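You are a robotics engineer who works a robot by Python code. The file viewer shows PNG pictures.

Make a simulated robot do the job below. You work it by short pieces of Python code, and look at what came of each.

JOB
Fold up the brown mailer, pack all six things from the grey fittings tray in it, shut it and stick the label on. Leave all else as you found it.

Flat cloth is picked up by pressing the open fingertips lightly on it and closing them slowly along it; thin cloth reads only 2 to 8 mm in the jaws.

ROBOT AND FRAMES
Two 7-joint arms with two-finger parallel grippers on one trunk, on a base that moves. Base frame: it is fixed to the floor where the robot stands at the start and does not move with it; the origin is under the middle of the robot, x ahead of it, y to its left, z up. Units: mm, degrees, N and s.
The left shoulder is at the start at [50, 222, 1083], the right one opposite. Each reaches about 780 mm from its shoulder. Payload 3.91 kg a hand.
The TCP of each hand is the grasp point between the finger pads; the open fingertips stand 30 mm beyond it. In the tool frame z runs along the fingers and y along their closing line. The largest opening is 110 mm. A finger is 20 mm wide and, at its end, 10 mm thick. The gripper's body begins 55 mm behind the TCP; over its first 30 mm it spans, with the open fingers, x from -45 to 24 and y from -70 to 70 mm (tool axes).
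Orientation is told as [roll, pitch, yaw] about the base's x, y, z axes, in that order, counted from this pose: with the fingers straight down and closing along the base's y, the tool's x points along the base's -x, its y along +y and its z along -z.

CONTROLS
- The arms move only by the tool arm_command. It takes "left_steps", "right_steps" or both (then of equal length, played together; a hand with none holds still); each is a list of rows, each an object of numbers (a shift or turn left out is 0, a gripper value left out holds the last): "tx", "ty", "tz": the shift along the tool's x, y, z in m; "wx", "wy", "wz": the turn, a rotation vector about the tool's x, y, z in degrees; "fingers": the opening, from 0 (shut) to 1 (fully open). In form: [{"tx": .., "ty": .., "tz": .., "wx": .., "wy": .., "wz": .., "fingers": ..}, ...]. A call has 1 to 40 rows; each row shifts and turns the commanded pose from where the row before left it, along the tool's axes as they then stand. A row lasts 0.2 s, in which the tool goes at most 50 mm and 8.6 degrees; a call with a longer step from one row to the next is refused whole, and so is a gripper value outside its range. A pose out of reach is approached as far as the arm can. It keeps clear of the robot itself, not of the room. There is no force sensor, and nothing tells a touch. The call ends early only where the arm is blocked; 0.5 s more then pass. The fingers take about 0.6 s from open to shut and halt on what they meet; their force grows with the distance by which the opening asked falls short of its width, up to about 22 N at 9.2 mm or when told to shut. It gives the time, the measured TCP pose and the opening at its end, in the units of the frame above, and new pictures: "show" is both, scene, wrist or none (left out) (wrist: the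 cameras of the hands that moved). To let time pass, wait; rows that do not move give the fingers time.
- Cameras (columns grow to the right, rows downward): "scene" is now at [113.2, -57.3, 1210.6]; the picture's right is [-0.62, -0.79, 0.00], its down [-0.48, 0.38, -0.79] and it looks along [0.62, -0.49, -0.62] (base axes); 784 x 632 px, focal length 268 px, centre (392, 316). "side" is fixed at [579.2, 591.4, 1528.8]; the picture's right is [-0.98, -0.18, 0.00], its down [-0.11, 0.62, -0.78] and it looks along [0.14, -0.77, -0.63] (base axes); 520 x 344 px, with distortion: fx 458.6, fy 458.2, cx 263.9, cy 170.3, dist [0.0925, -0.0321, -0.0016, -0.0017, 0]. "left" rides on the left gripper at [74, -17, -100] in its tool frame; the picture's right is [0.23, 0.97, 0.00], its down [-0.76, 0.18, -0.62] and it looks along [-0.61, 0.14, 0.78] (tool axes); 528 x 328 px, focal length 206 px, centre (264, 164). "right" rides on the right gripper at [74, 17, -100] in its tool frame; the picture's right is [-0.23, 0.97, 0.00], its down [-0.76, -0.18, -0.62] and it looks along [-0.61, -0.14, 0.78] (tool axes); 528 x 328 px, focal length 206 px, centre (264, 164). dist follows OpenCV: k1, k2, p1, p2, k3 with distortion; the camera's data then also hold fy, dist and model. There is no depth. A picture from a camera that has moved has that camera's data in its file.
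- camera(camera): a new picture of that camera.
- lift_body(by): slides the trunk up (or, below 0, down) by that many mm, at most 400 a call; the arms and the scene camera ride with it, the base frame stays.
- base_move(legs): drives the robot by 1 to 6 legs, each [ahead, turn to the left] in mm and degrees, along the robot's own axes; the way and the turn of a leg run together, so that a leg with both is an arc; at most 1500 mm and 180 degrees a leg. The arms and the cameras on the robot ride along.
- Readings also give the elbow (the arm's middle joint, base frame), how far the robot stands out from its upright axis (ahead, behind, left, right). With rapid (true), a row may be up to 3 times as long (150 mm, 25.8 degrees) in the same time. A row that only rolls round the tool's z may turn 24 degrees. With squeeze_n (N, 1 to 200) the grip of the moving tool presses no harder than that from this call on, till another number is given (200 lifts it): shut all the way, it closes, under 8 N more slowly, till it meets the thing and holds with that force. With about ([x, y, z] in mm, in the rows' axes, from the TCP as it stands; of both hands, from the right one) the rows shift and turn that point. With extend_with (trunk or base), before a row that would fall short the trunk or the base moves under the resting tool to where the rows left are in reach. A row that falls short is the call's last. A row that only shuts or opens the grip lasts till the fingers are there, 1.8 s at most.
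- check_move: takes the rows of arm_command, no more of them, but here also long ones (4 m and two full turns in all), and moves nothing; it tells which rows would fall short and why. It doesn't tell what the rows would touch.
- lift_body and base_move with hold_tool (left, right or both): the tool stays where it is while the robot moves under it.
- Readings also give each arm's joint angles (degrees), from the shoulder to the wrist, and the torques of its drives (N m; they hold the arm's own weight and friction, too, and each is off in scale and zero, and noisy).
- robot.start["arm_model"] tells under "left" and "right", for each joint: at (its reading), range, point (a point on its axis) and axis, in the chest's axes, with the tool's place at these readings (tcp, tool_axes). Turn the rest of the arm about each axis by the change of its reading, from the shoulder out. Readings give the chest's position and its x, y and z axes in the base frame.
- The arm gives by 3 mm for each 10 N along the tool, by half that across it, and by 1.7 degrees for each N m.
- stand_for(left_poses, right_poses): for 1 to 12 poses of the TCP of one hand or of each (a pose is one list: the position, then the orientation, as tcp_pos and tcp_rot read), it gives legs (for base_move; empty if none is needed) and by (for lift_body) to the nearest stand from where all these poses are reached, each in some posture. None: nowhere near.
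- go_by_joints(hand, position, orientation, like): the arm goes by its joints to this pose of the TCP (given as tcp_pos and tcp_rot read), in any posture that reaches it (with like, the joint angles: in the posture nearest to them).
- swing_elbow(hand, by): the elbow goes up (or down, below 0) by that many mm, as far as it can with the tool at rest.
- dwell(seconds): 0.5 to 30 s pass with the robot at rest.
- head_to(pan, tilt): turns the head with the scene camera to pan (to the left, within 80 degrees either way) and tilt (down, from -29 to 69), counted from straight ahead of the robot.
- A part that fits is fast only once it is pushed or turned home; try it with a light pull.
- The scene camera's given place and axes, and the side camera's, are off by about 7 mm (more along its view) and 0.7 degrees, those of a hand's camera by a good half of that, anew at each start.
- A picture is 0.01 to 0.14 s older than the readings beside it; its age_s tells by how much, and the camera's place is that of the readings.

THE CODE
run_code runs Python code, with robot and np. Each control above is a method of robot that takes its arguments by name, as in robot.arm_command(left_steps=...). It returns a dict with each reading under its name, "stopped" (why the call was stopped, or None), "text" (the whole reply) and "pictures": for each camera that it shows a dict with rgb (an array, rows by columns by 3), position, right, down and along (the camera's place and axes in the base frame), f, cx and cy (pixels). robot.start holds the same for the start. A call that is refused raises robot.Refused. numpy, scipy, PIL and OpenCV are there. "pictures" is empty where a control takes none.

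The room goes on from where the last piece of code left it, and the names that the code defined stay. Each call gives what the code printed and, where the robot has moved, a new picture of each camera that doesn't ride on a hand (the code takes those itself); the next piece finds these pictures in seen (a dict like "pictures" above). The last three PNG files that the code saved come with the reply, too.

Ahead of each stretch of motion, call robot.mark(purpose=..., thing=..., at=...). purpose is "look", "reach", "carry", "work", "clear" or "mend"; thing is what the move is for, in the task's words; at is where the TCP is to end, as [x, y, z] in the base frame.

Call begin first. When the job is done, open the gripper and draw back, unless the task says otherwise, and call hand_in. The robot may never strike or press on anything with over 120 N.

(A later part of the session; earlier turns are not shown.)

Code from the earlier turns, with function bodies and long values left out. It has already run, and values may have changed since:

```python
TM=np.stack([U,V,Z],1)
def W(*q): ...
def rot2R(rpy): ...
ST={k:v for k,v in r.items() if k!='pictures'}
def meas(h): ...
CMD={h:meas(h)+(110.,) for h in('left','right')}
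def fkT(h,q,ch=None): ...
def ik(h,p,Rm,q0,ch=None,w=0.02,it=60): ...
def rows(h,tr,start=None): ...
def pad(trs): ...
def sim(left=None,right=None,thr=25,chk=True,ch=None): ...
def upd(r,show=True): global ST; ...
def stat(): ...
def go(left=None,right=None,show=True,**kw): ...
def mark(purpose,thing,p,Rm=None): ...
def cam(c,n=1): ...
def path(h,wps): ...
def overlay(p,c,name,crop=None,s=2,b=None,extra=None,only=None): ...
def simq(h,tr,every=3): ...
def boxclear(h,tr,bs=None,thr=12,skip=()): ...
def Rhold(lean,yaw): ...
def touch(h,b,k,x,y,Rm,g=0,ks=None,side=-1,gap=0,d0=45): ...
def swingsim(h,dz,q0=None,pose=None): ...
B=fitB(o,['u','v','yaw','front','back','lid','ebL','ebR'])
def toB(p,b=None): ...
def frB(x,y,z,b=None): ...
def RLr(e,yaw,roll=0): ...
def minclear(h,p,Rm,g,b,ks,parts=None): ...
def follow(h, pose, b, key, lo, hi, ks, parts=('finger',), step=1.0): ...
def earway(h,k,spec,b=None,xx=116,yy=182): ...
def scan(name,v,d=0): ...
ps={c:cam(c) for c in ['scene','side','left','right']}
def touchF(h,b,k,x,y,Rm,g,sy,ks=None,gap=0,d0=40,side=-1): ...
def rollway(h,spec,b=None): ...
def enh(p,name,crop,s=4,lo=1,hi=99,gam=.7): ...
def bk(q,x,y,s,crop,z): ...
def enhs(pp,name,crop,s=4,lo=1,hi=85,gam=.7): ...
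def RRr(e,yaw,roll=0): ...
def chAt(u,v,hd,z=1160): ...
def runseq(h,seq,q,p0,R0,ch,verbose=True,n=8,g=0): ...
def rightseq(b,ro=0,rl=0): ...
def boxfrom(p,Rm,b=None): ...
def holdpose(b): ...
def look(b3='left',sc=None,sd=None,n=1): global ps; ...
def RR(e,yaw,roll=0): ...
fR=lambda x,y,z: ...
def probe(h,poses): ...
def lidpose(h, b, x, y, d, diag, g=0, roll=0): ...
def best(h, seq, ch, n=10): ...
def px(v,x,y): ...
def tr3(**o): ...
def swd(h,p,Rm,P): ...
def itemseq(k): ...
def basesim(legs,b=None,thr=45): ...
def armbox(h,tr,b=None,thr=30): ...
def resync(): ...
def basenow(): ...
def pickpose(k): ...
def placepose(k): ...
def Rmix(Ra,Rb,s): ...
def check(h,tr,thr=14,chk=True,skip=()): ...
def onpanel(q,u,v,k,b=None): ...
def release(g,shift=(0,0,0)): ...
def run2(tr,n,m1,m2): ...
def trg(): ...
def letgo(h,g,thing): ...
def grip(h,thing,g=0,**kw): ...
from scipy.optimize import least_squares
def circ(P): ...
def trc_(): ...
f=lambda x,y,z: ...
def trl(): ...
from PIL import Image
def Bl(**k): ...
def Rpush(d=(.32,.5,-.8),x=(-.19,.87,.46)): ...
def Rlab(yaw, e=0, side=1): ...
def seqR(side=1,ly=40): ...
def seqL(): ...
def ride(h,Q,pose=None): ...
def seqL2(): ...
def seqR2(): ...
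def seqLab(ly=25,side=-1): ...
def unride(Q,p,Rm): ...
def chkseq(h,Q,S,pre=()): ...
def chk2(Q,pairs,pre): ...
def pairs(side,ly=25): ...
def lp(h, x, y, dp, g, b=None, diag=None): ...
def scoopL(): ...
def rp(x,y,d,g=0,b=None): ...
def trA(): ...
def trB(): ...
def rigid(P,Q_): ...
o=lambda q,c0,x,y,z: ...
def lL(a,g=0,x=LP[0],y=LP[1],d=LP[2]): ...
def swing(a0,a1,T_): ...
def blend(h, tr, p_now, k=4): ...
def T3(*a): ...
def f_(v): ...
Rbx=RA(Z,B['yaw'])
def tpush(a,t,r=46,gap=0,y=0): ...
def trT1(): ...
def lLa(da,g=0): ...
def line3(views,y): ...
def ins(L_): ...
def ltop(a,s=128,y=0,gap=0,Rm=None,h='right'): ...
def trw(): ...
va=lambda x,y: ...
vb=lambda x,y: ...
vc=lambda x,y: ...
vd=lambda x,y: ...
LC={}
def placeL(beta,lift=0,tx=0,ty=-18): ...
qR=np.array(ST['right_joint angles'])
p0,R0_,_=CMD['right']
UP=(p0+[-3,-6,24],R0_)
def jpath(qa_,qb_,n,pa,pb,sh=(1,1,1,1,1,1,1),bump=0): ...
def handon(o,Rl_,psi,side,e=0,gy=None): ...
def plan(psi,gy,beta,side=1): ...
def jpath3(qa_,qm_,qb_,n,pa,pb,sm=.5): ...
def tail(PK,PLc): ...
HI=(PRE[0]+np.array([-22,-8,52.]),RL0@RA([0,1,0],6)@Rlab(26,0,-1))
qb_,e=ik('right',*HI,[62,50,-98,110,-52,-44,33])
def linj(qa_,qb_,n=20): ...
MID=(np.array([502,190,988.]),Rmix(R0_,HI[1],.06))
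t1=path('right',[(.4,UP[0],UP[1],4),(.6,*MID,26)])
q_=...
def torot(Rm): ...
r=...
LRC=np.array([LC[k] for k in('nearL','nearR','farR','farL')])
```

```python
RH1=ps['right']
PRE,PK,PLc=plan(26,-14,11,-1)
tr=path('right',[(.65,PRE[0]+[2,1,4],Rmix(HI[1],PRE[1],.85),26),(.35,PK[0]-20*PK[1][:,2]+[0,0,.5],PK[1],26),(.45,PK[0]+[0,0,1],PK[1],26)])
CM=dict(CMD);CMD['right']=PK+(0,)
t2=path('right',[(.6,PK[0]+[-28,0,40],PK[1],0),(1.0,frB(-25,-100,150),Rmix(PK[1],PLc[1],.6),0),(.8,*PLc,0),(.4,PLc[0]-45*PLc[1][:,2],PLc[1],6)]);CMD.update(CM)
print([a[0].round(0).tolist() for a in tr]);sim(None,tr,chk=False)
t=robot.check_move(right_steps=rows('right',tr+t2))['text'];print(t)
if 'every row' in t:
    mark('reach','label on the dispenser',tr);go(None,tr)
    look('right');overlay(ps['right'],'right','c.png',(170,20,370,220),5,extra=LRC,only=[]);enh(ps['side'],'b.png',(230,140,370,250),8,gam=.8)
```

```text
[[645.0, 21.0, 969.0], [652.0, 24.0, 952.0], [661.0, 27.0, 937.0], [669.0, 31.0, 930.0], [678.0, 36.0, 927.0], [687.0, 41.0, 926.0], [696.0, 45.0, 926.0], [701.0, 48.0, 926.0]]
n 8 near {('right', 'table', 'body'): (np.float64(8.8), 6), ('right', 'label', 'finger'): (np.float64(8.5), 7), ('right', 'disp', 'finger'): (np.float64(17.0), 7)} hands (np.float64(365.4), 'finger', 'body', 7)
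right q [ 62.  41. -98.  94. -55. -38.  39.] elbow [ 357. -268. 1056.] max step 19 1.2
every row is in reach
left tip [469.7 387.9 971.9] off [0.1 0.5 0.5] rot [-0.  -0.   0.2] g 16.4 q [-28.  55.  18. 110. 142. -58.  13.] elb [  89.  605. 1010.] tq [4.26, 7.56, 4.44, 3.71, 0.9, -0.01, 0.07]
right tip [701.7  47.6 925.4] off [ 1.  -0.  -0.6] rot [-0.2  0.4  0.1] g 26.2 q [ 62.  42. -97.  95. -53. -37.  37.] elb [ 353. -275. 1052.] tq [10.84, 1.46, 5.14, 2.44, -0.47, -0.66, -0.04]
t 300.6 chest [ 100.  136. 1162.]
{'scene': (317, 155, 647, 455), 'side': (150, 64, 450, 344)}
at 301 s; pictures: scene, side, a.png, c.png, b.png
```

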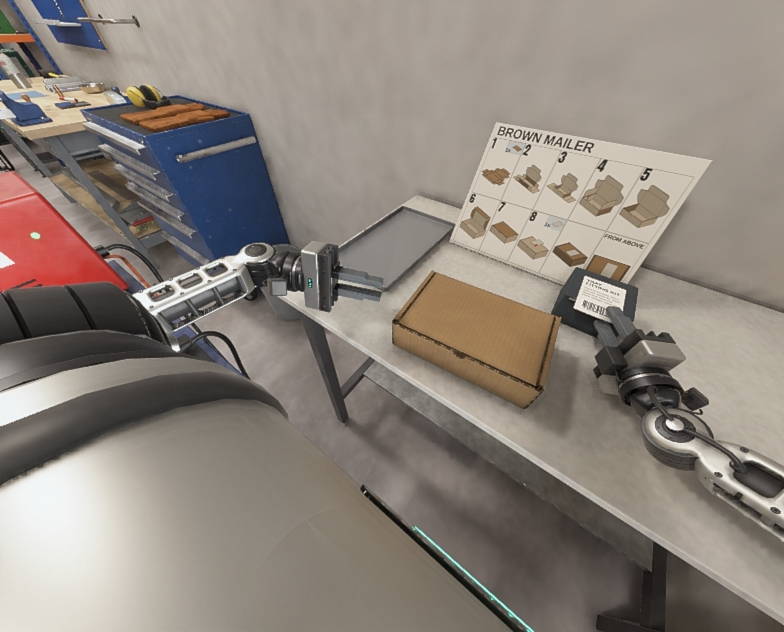

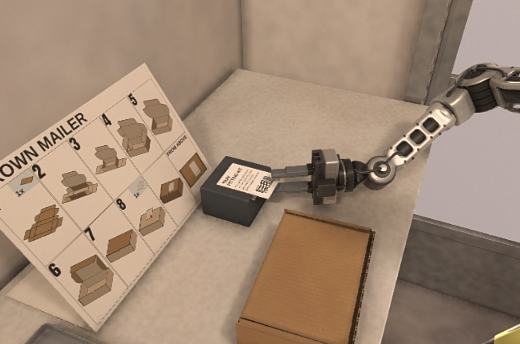

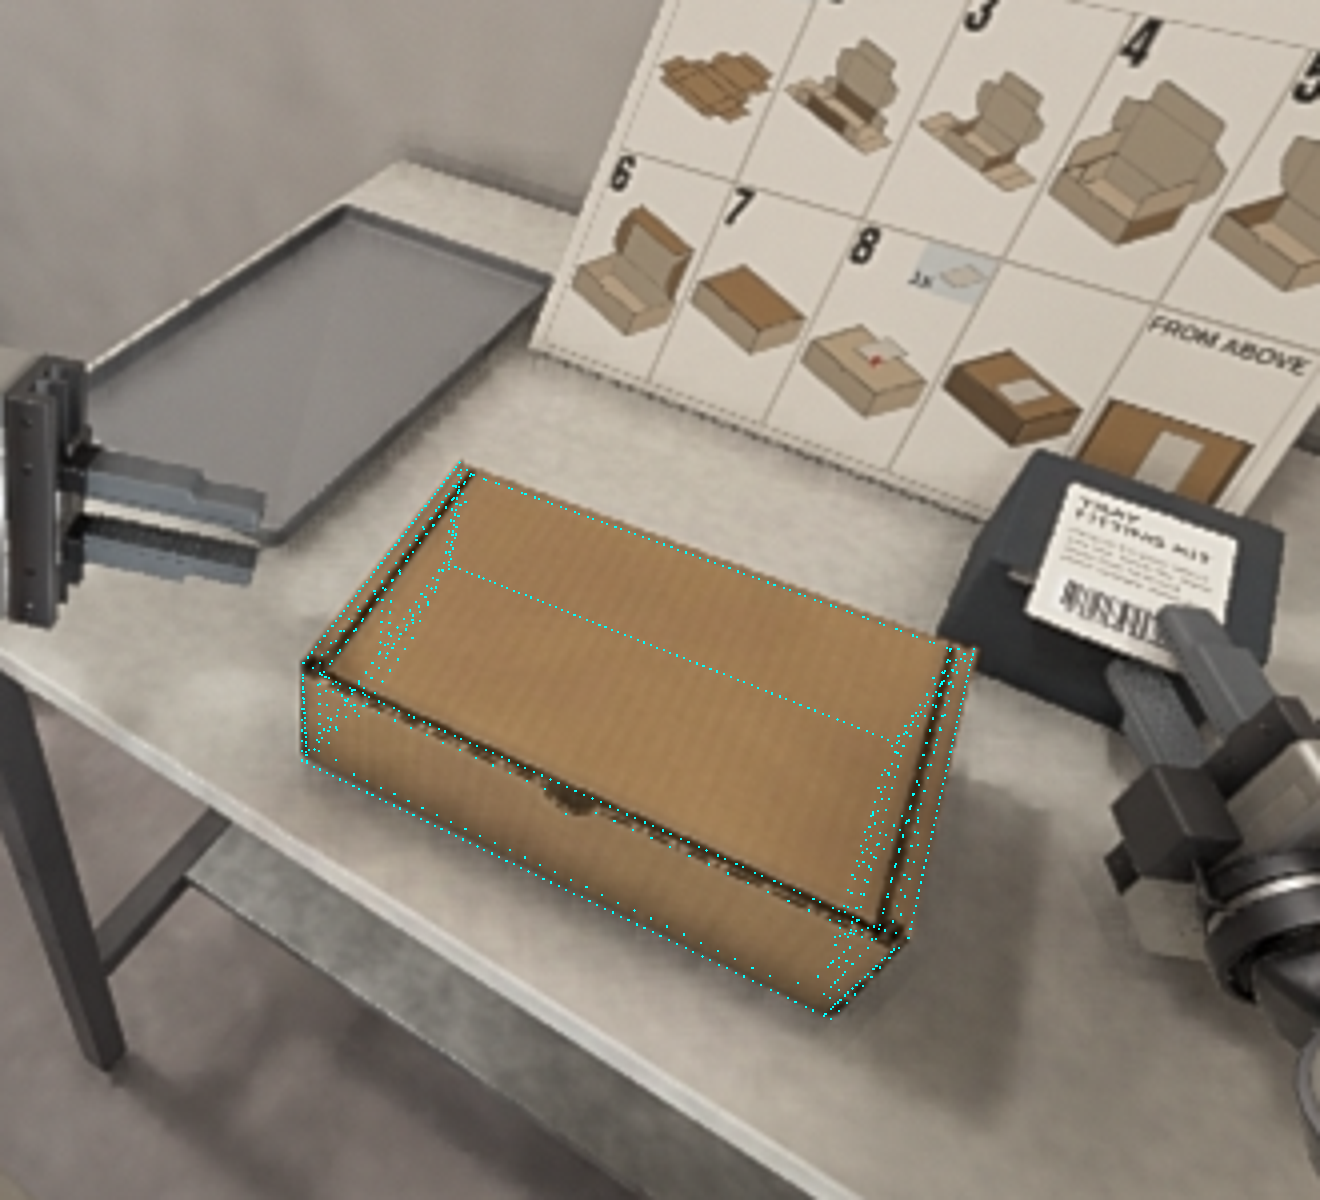

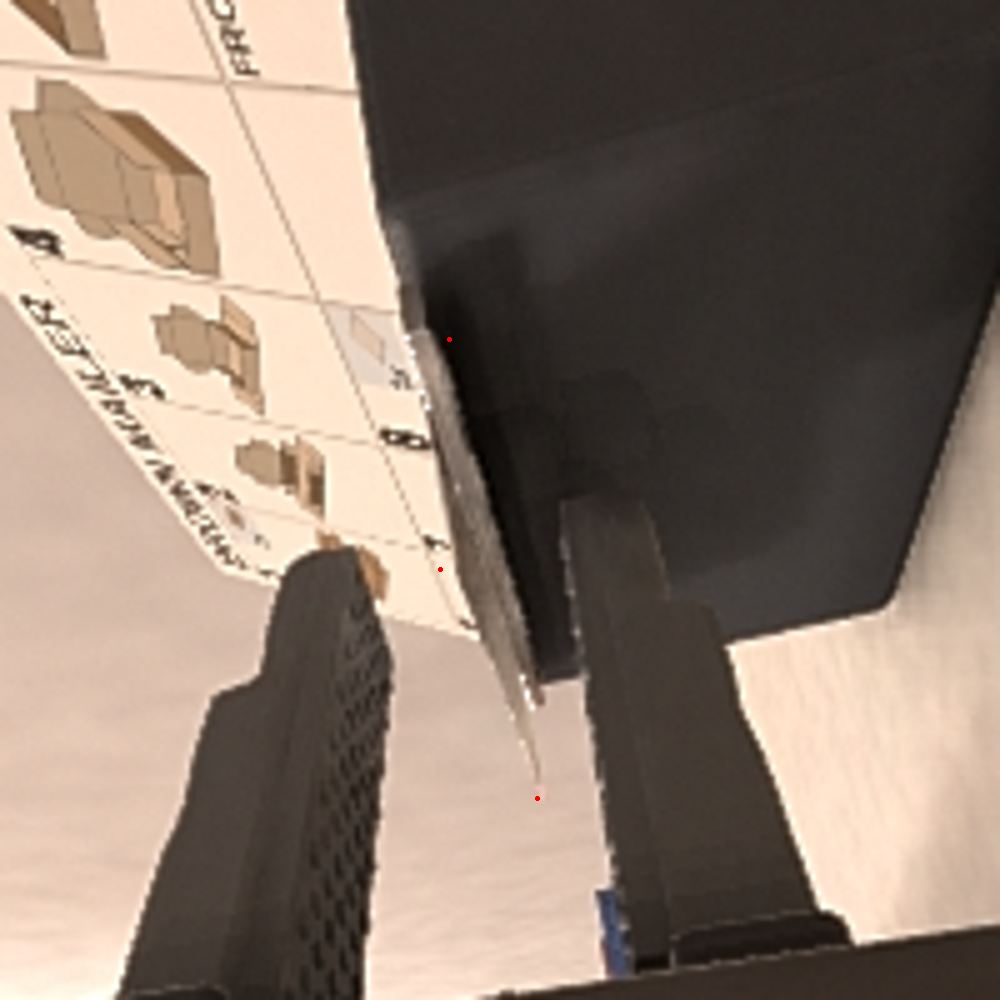

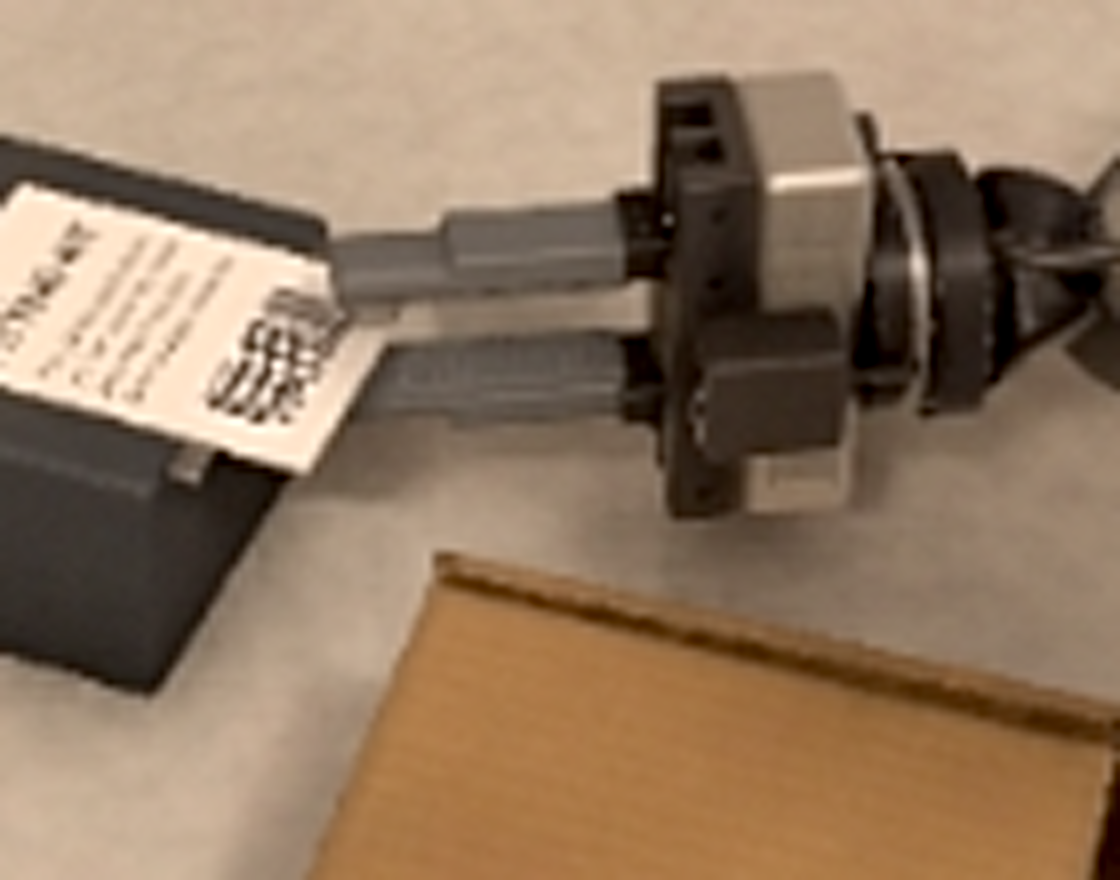

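```python
CMD['right']=(CMD['right'][0],CMD['right'][1],26)
grip('right','label on the dispenser');GP=meas('right')
p0,R0_,_=CMD['right']
tr=path('right',[(.45,p0+[-7,0,7],R0_,0),(.55,p0+[-26,4,32],R0_,0)])
mark('carry','label',tr);go(None,tr)
look('right');overlay(ps['right'],'right','c.png',None,2.5,only=[]);enh(ps['side'],'b.png',(190,130,370,250),7,gam=.8)
```

```text
grip 0.2
left tip [469.7 387.9 971.8] off [0.1 0.5 0.4] rot [-0.  -0.   0.2] g 16.4 q [-28.  55.  18. 110. 142. -58.  13.] elb [  89.  605. 1010.] tq [4.02, 7.99, 4.56, 3.54, 0.89, -0.04, 0.11]
right tip [674.6  51.1 957.2] off [-0.2 -0.5 -0.8] rot [ 0.3 -0.2  0.2] g 0.2 q [ 66.  46. -99. 105. -46. -41.  30.] elb [ 348. -289. 1066.] tq [10.3, 1.3, 5.3, 2.03, -0.57, -0.54, 0.0]
t 302.6 chest [ 100.  136. 1161.]
{'scene': (317, 155, 647, 455), 'side': (150, 64, 450, 344)}
at 303 s; pictures: scene, side, a.png, c.png, b.png
```

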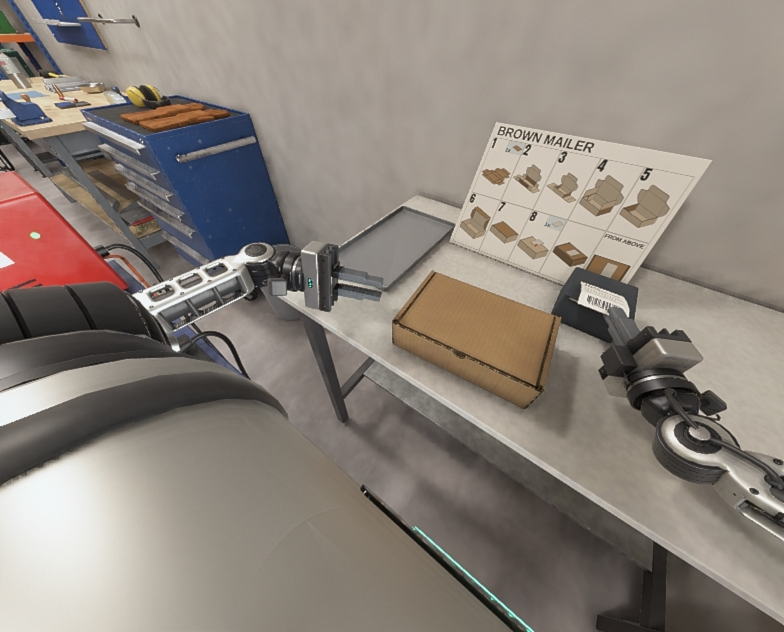

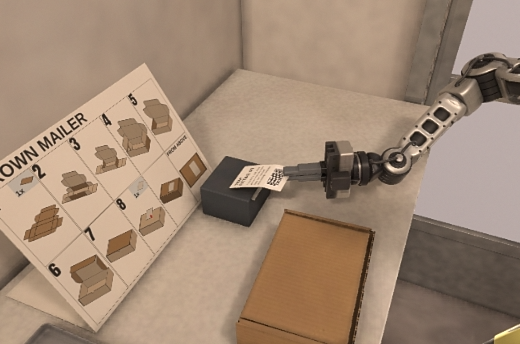

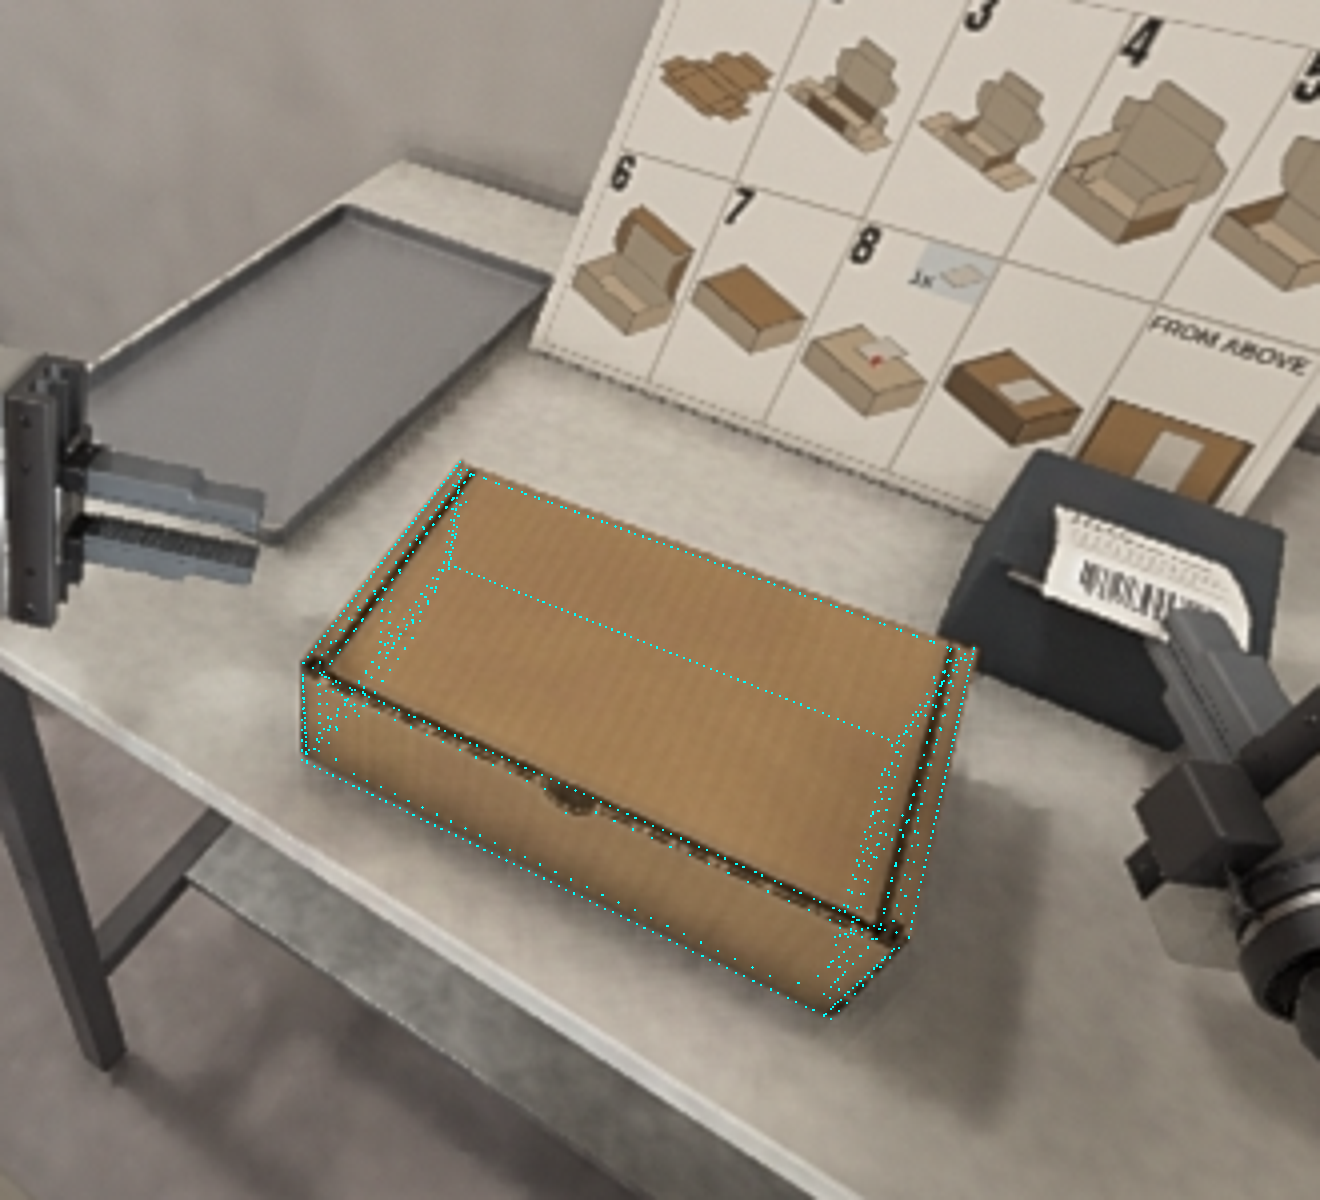

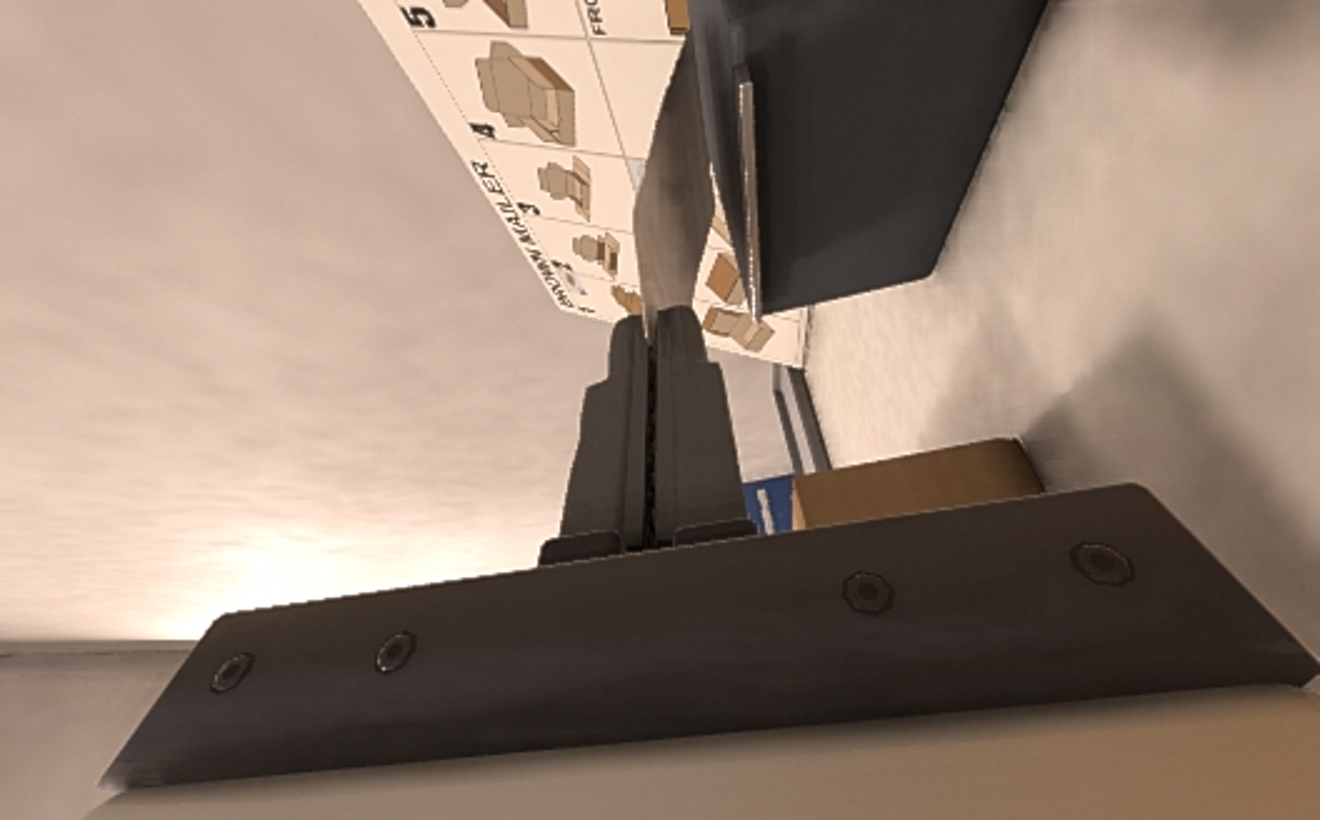

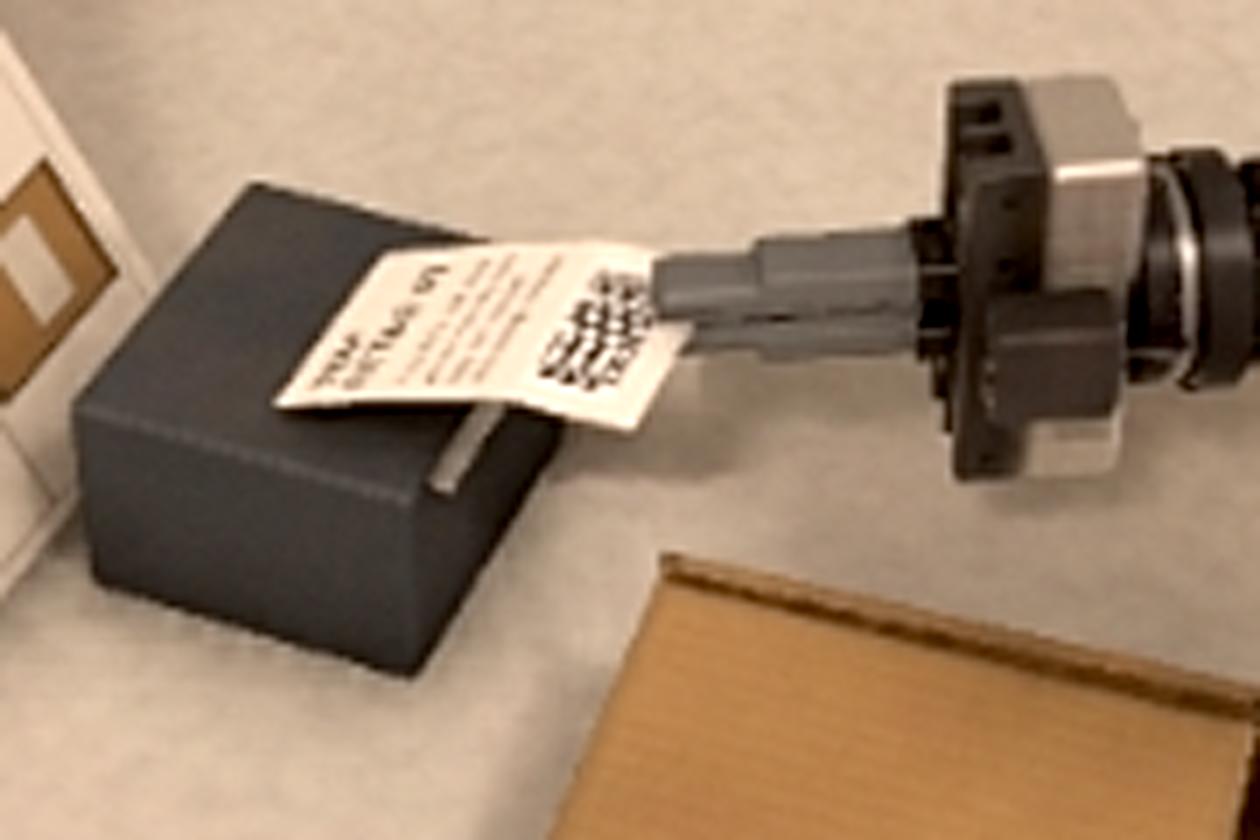

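```python
p0,R0_,_=CMD['right'];pl0,Rl0,_=CMD['left']
HOV=(frB(-36,-35,160),PLc[1]@np.eye(3));Rflat=handon(*placeL(3,ty=-21),26,-1,0,-14)[1];HOV=(HOV[0],Rflat)
trR=path('right',[(.6,p0+[-32,14,48],R0_,0),(.9,np.array([560,140,1016.]),Rmix(R0_,Rflat,.6),0),(.7,*HOV,0)])
RPR=Rhold(4,B['yaw']);WAIT=(frB(42,75,135),Rmix(Rl0,RPR,.85))
trL=path('left',[(1.1,frB(-20,150,150),Rmix(Rl0,RPR,.4),24),(1.1,*WAIT,30)])
for h,t in(('left',trL),('right',trR)):boxclear(h,t,thr=30)
sim(trL,trR);simq('left',trL,2);simq('right',trR,2)
```

```text
left slowed 1.14
left vs box {}
right vs box {('outR', 'body'): (22.1, 5), ('topR', 'body'): (22.1, 5), ('front', 'body'): (26.5, 6), ('lid', 'body'): (27.2, 5), ('tuck', 'body'): (28.3, 5), ('efR', 'body'): (26.8, 5), ('inR', 'body'): (23.2, 5), ('dR', 'body'): (27.2, 5)}
n 13 near {} hands (np.float64(106.4), 'body', 'finger', 12)
left q [-46. 147.  35.  99. 133. -50.  44.] elbow [ 347.  510. 1326.] max step 23 7.9
right q [  67.   26. -103.  131.  -29.  -77.    3.] elbow [ 402. -197. 1047.] max step 28 0.8
every row is in reach
0 [472. 387. 975.] [-27.  58.  18. 111. 141. -58.  15.] elb [  97.  613. 1017.] 0.0
2 [484. 386. 988.] [-25.  68.  19. 113. 138. -55.  21.] elb [ 122.  636. 1058.] 0.0
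4 [500. 384. 999.] [-17.  85.  11. 113. 138. -52.  25.] elb [ 162.  655. 1132.] 0.0
6 [ 518.  380. 1003.] [-27. 107.  15. 112. 148. -45.  19.] elb [ 209.  642. 1233.] 0.0
8 [542. 359. 999.] [-34. 126.  20. 109. 148. -41.  25.] elb [ 268.  594. 1300.] 0.0
10 [568. 330. 992.] [-39. 145.  24. 103. 147. -42.  32.] elb [ 321.  523. 1342.] 0.0
12 [582. 313. 988.] [-46. 147.  35.  99. 133. -50.  44.] elb [ 347.  510. 1326.] 0.0
0 [668.  54. 972.] [ 68.  47. -99. 109. -42. -42.  26.] elb [ 351. -290. 1077.] 0.0
2 [ 643.   66. 1006.] [  72.   48. -100.  118.  -33.  -47.   19.] elb [ 351. -296. 1092.] 0.0
4 [ 607.   93. 1013.] [  72.   46. -101.  124.  -31.  -55.   14.] elb [ 359. -286. 1088.] 0.0
6 [ 568.  131. 1016.] [  70.   40. -102.  129.  -29.  -64.   10.] elb [ 376. -261. 1076.] 0.0
8 [ 536.  169. 1015.] [  68.   32. -102.  131.  -29.  -72.    6.] elb [ 393. -226. 1060.] 0.0
10 [ 515.  196. 1013.] [  67.   26. -103.  131.  -29.  -77.    3.] elb [ 402. -197. 1047.] 0.0
at 303 s; pictures: scene, side
```

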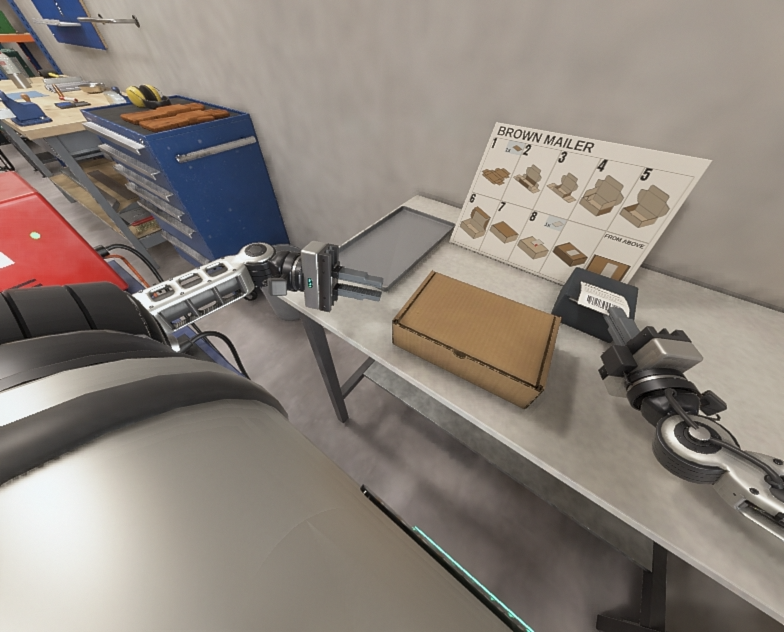

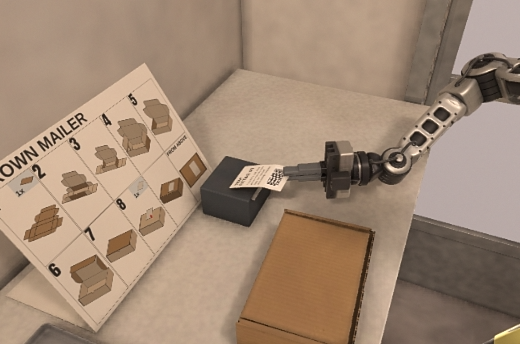

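```python
qL=np.array(ST['left_joint angles']);PRS=frB(43,-21,76)
def tryL(wps,tailR):
    t=path('left',wps);CM=dict(CMD);CMD['left']=t[-1]
    t2=path('left',[(.8,PRS+[0,0,12],tailR,30),(.3,PRS,tailR,30),(1.0,frB(-45,-21,75),tailR,30)]);CMD.update(CM)
    q_=qL;o=[]
    for i,a in enumerate(t+t2):
        q_,e=ik('left',a[0],a[1],q_)
        if i%4==0 or i==len(t+t2)-1:o.append((q_.round(0).astype(int).tolist(),int(fkT('left',q_)[2][3][2])))
    print(len(t),o);boxclear('left',t,thr=20);return t
Rf=Rbx@RLr(20,0)
print((Rbx.T@Rl0).round(2),RLr(20,0).round(2),RLr(20,25).round(2))
for e_,yw in[(45,0),(60,0),(60,20),(45,25)]:
    Rt=Rbx@RLr(e_,yw);print(e_,yw)
    tryL([(1.0,frB(20,110,150),Rmix(Rl0,Rt,.35),20),(1.0,frB(45,45,130),Rt,0)],Rt)
qn,e=ik('left',frB(42,75,140),Rhold(4,B['yaw']),[80,50,-95,105,75,-85,70]);print(qn.round(0),fkT('left',qn)[2][3].round(0))
t=[(*fkT('left',qL+(qn-qL)*s)[:2],17) for s in np.linspace(0,1,20)];print([a[0].round(0).tolist() for a in t[::2]]);boxclear('left',t,thr=40);print([fkT('left',qL+(qn-qL)*s)[2][3].round(0).tolist() for s in np.linspace(0,1,6)])
```

```text
[[-0.92 -0.22  0.32]
 [-0.33  0.01 -0.94]
 [ 0.2  -0.98 -0.08]] [[-1.    0.    0.  ]
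 [ 0.    0.34 -0.94]
 [ 0.   -0.94 -0.34]] [[-0.91 -0.14  0.4 ]
 [-0.42  0.31 -0.85]
 [ 0.   -0.94 -0.34]]
45 0
10 [([-24, 58, 15, 110, 142, -57, 14], 1012), ([21, 63, -19, 101, 129, -59, 28], 1038), ([52, 50, -41, 94, 104, -78, 40], 1049), ([54, 41, -47, 94, 95, -75, 44], 1034), ([51, 41, -49, 96, 93, -71, 45], 1022), ([44, 49, -48, 115, 90, -66, 55], 1021)]
left vs box {}
60 0
left slowed 1.24
13 [([-25, 57, 16, 110, 142, -58, 14], 1011), ([11, 67, -13, 105, 133, -56, 27], 1049), ([45, 57, -35, 100, 108, -72, 44], 1053), ([63, 44, -49, 94, 92, -89, 50], 1072), ([62, 35, -54, 93, 85, -84, 54], 1051), ([58, 38, -55, 101, 83, -82, 58], 1041), ([54, 43, -55, 115, 82, -80, 67], 1036)]
left vs box {}
60 20
left slowed 1.14
12 [([-25, 57, 16, 110, 142, -57, 15], 1012), ([11, 70, -14, 109, 131, -50, 33], 1062), ([49, 59, -40, 108, 96, -68, 65], 1064), ([62, 46, -51, 104, 82, -82, 75], 1068), ([59, 38, -56, 102, 74, -78, 80], 1046), ([55, 43, -57, 116, 71, -77, 88], 1040), ([53, 45, -57, 123, 70, -77, 93], 1038)]
left vs box {}
45 25
10 [([-24, 58, 16, 110, 142, -57, 15], 1012), ([14, 69, -17, 109, 128, -47, 35], 1056), ([48, 58, -43, 111, 89, -60, 71], 1060), ([51, 48, -51, 111, 75, -61, 81], 1037), ([48, 47, -52, 112, 71, -59, 83], 1025), ([41, 54, -53, 129, 63, -58, 95], 1027)]
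left vs box {}
[ 93.  41. -85.  96.  90. -95.  61.] [ 389.  536. 1177.]
[[469.0, 388.0, 970.0], [475.0, 350.0, 966.0], [479.0, 313.0, 964.0], [481.0, 278.0, 962.0], [484.0, 251.0, 959.0], [488.0, 234.0, 955.0], [497.0, 228.0, 951.0], [514.0, 236.0, 950.0], [537.0, 257.0, 957.0], [567.0, 292.0, 977.0]]
left vs box {('front', 'finger'): (26.5, 3), ('lid', 'finger'): (13.6, 12), ('tuck', 'finger'): (23.6, 9), ('efL', 'finger'): (22.2, 4), ('outL', 'finger'): (17.9, 3), ('topL', 'finger'): (17.9, 3), ('inL', 'finger'): (18.6, 4), ('dL', 'finger'): (21.0, 4), ('front', 'body'): (15.1, 7), ('lid', 'body'): (-0.9, 9), ('efL', 'body'): (-0.1, 8), ('outL', 'body'): (-9.6, 8), ('topL', 'body'): (-9.6, 8), ('inL', 'body'): (-3.6, 8), ('dL', 'body'): (-0.8, 9), ('tuck', 'body'): (16.4, 8), ('ebL', 'body'): (23.8, 8)}
[[91.0, 606.0, 1006.0], [159.0, 593.0, 977.0], [239.0, 578.0, 981.0], [313.0, 564.0, 1019.0], [367.0, 549.0, 1088.0], [389.0, 536.0, 1177.0]]
at 303 s; pictures: none, as the robot has not moved
```

```python
RPR=Rhold(0,B['yaw']);WAIT=(frB(48,70,135),Rmix(Rl0,RPR,.8))
trL=path('left',[(1.0,frB(22,125,150),Rmix(Rl0,RPR,.28),24),(1.3,*WAIT,30)])
trR=path('right',[(.7,p0+[-32,14,52],R0_,0),(1.0,np.array([560,140,1018.]),Rmix(R0_,Rflat,.6),0),(.8,*HOV,0)])
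for h,t in(('left',trL),('right',trR)):boxclear(h,t,thr=30)
sim(trL,trR,chk=False);simq('left',trL,3)
tl=[(PRS+[0,0,25],RPR,30),(PRS,RPR,30),(PRS,RPR,30),(frB(-45,-21,75),RPR,30)];trr=[PLc+(0,),PLc+(0,),(PLc[0]-50*PLc[1][:,2]+[0,-30,0],PLc[1],8),(PLc[0]+[-60,-120,30],PLc[1],8)]
P_=pad({'left':trL,'right':trR});print(robot.check_move(left_steps=rows('left',P_['left']+tl),right_steps=rows('right',P_['right']+trr))['text'])
```

```text
left slowed 1.06
left vs box {}
right vs box {('outR', 'body'): (24.4, 6), ('topR', 'body'): (24.4, 6), ('front', 'body'): (27.4, 9), ('lid', 'body'): (29.6, 7), ('efR', 'body'): (29.2, 6), ('inR', 'body'): (25.7, 6), ('dR', 'body'): (29.8, 6), ('tuck', 'body'): (29.6, 7)}
n 13 near {} hands (np.float64(112.1), 'finger', 'finger', 12)
left q [ 69.  42. -53.  94.  85. -99.  58.] elbow [ 371.  545. 1090.] max step 23 8.2
right q [  67.   26. -103.  131.  -29.  -77.    4.] elbow [ 403. -197. 1048.] max step 24 0.7
0 [480. 385. 976.] [-25.  58.  16. 110. 142. -57.  15.] elb [ 105.  614. 1015.] 0.0
3 [536. 371. 997.] [  8.  71. -10. 106. 134. -55.  27.] elb [ 184.  638. 1063.] 0.0
6 [ 566.  352. 1002.] [ 39.  64. -30. 102. 112. -68.  44.] elb [ 251.  621. 1064.] 0.0
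9 [582. 325. 994.] [ 60.  51. -45.  98.  93. -88.  55.] elb [ 330.  580. 1076.] 0.0
12 [589. 309. 988.] [ 69.  42. -53.  94.  85. -99.  58.] elb [ 371.  545. 1090.] 0.0
right hand would fall short: row 17 (row 17: joint 4 at its end (1 is at the shoulder); short by 37.0 mm and 0.0 degrees; the last pose is in reach with the trunk moved by 50.0 mm; with extend_with the robot looks for a place from which the rows are in reach)
at 303 s; pictures: scene, side
```

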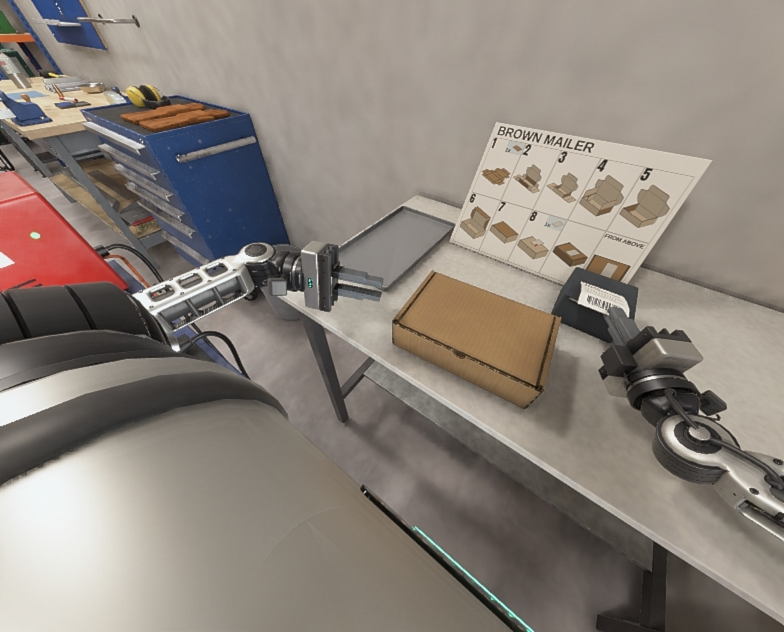

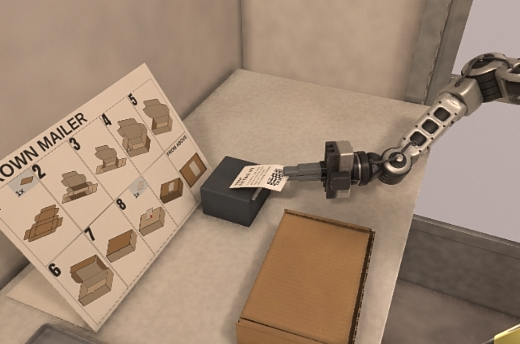

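```python
import inspect
stat()
sim(trL,trR)
for t in trR: print(t[0].round(0),toB(t[0]).round(0),t[2])
for t in trL: print(t[0].round(0),toB(t[0]).round(0),t[2])
ps={c:cam(c) for c in ['scene','side','left','right']}
Image.fromarray(ps['scene']['rgb']).resize((1568,1264),Image.BICUBIC).save('a.png')
Image.fromarray(ps['side']['rgb']).resize((1560,1032),Image.BICUBIC).save('b.png')
Image.fromarray(ps['right']['rgb']).resize((1320,820),Image.BICUBIC).save('c.png')
```

```text
left tip [469.7 387.9 971.8] off [0.1 0.5 0.4] rot [-0.  -0.   0.2] g 16.4 q [-28.  55.  18. 110. 142. -58.  13.] elb [  89.  605. 1010.] tq [4.02, 7.99, 4.56, 3.54, 0.89, -0.04, 0.11]
right tip [674.6  51.1 957.2] off [-0.2 -0.5 -0.8] rot [ 0.3 -0.2  0.2] g 0.2 q [ 66.  46. -99. 105. -46. -41.  30.] elb [ 348. -289. 1066.] tq [10.3, 1.3, 5.3, 2.03, -0.57, -0.54, 0.0]
t 302.6 chest [ 100.  136. 1161.]
n 13 near {} hands (np.float64(112.1), 'finger', 'finger', 12)
left q [ 69.  42. -53.  94.  85. -99.  58.] elbow [ 371.  545. 1090.] max step 23 8.2
right q [  67.   26. -103.  131.  -29.  -77.    4.] elbow [ 403. -197. 1048.] max step 24 0.7
every row is in reach
[670.  53. 970.] [ 104. -193.  117.] 0.0
[661.  57. 989.] [  96. -188.  136.] 0.0
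[ 650.   62. 1005.] [  85. -182.  152.] 0.0
[ 638.   68. 1011.] [  74. -174.  158.] 0.0
[ 624.   79. 1014.] [  61. -162.  161.] 0.0
[ 607.   94. 1016.] [  45. -146.  163.] 0.0
[ 589.  110. 1017.] [  29. -127.  164.] 0.0
[ 572.  127. 1018.] [  14. -109.  165.] 0.0
[ 558.  142. 1018.] [  1. -93. 165.] 0.0
[ 544.  159. 1017.] [-11. -75. 164.] 0.0
[ 531.  175. 1016.] [-23. -57. 163.] 0.0
[ 520.  189. 1014.] [-32. -42. 161.] 0.0
[ 515.  196. 1013.] [-36. -35. 160.] 0.0
[480. 385. 976.] [-53. 157. 123.] 18.23846153846154
[497. 381. 983.] [-36. 151. 130.] 19.47692307692308
[516. 376. 990.] [-17. 144. 137.] 20.715384615384615
[536. 371. 997.] [  1. 137. 144.] 21.953846153846154
[ 551.  365. 1002.] [ 16. 129. 149.] 23.192307692307693
[ 560.  359. 1003.] [ 24. 123. 150.] 24.28402366863905
[ 566.  352. 1002.] [ 30. 115. 149.] 25.100591715976332
[ 572.  343. 1000.] [ 35. 106. 147.] 25.91715976331361
[578. 334. 997.] [ 40.  96. 144.] 26.733727810650887
[582. 325. 994.] [ 43.  87. 141.] 27.550295857988168
[586. 317. 992.] [ 46.  79. 139.] 28.366863905325445
[588. 312. 989.] [ 48.  73. 136.] 29.183431952662723
[589. 309. 988.] [ 48.  70. 135.] 30.0
at 303 s; pictures: scene, side, a.png, b.png, c.png
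```

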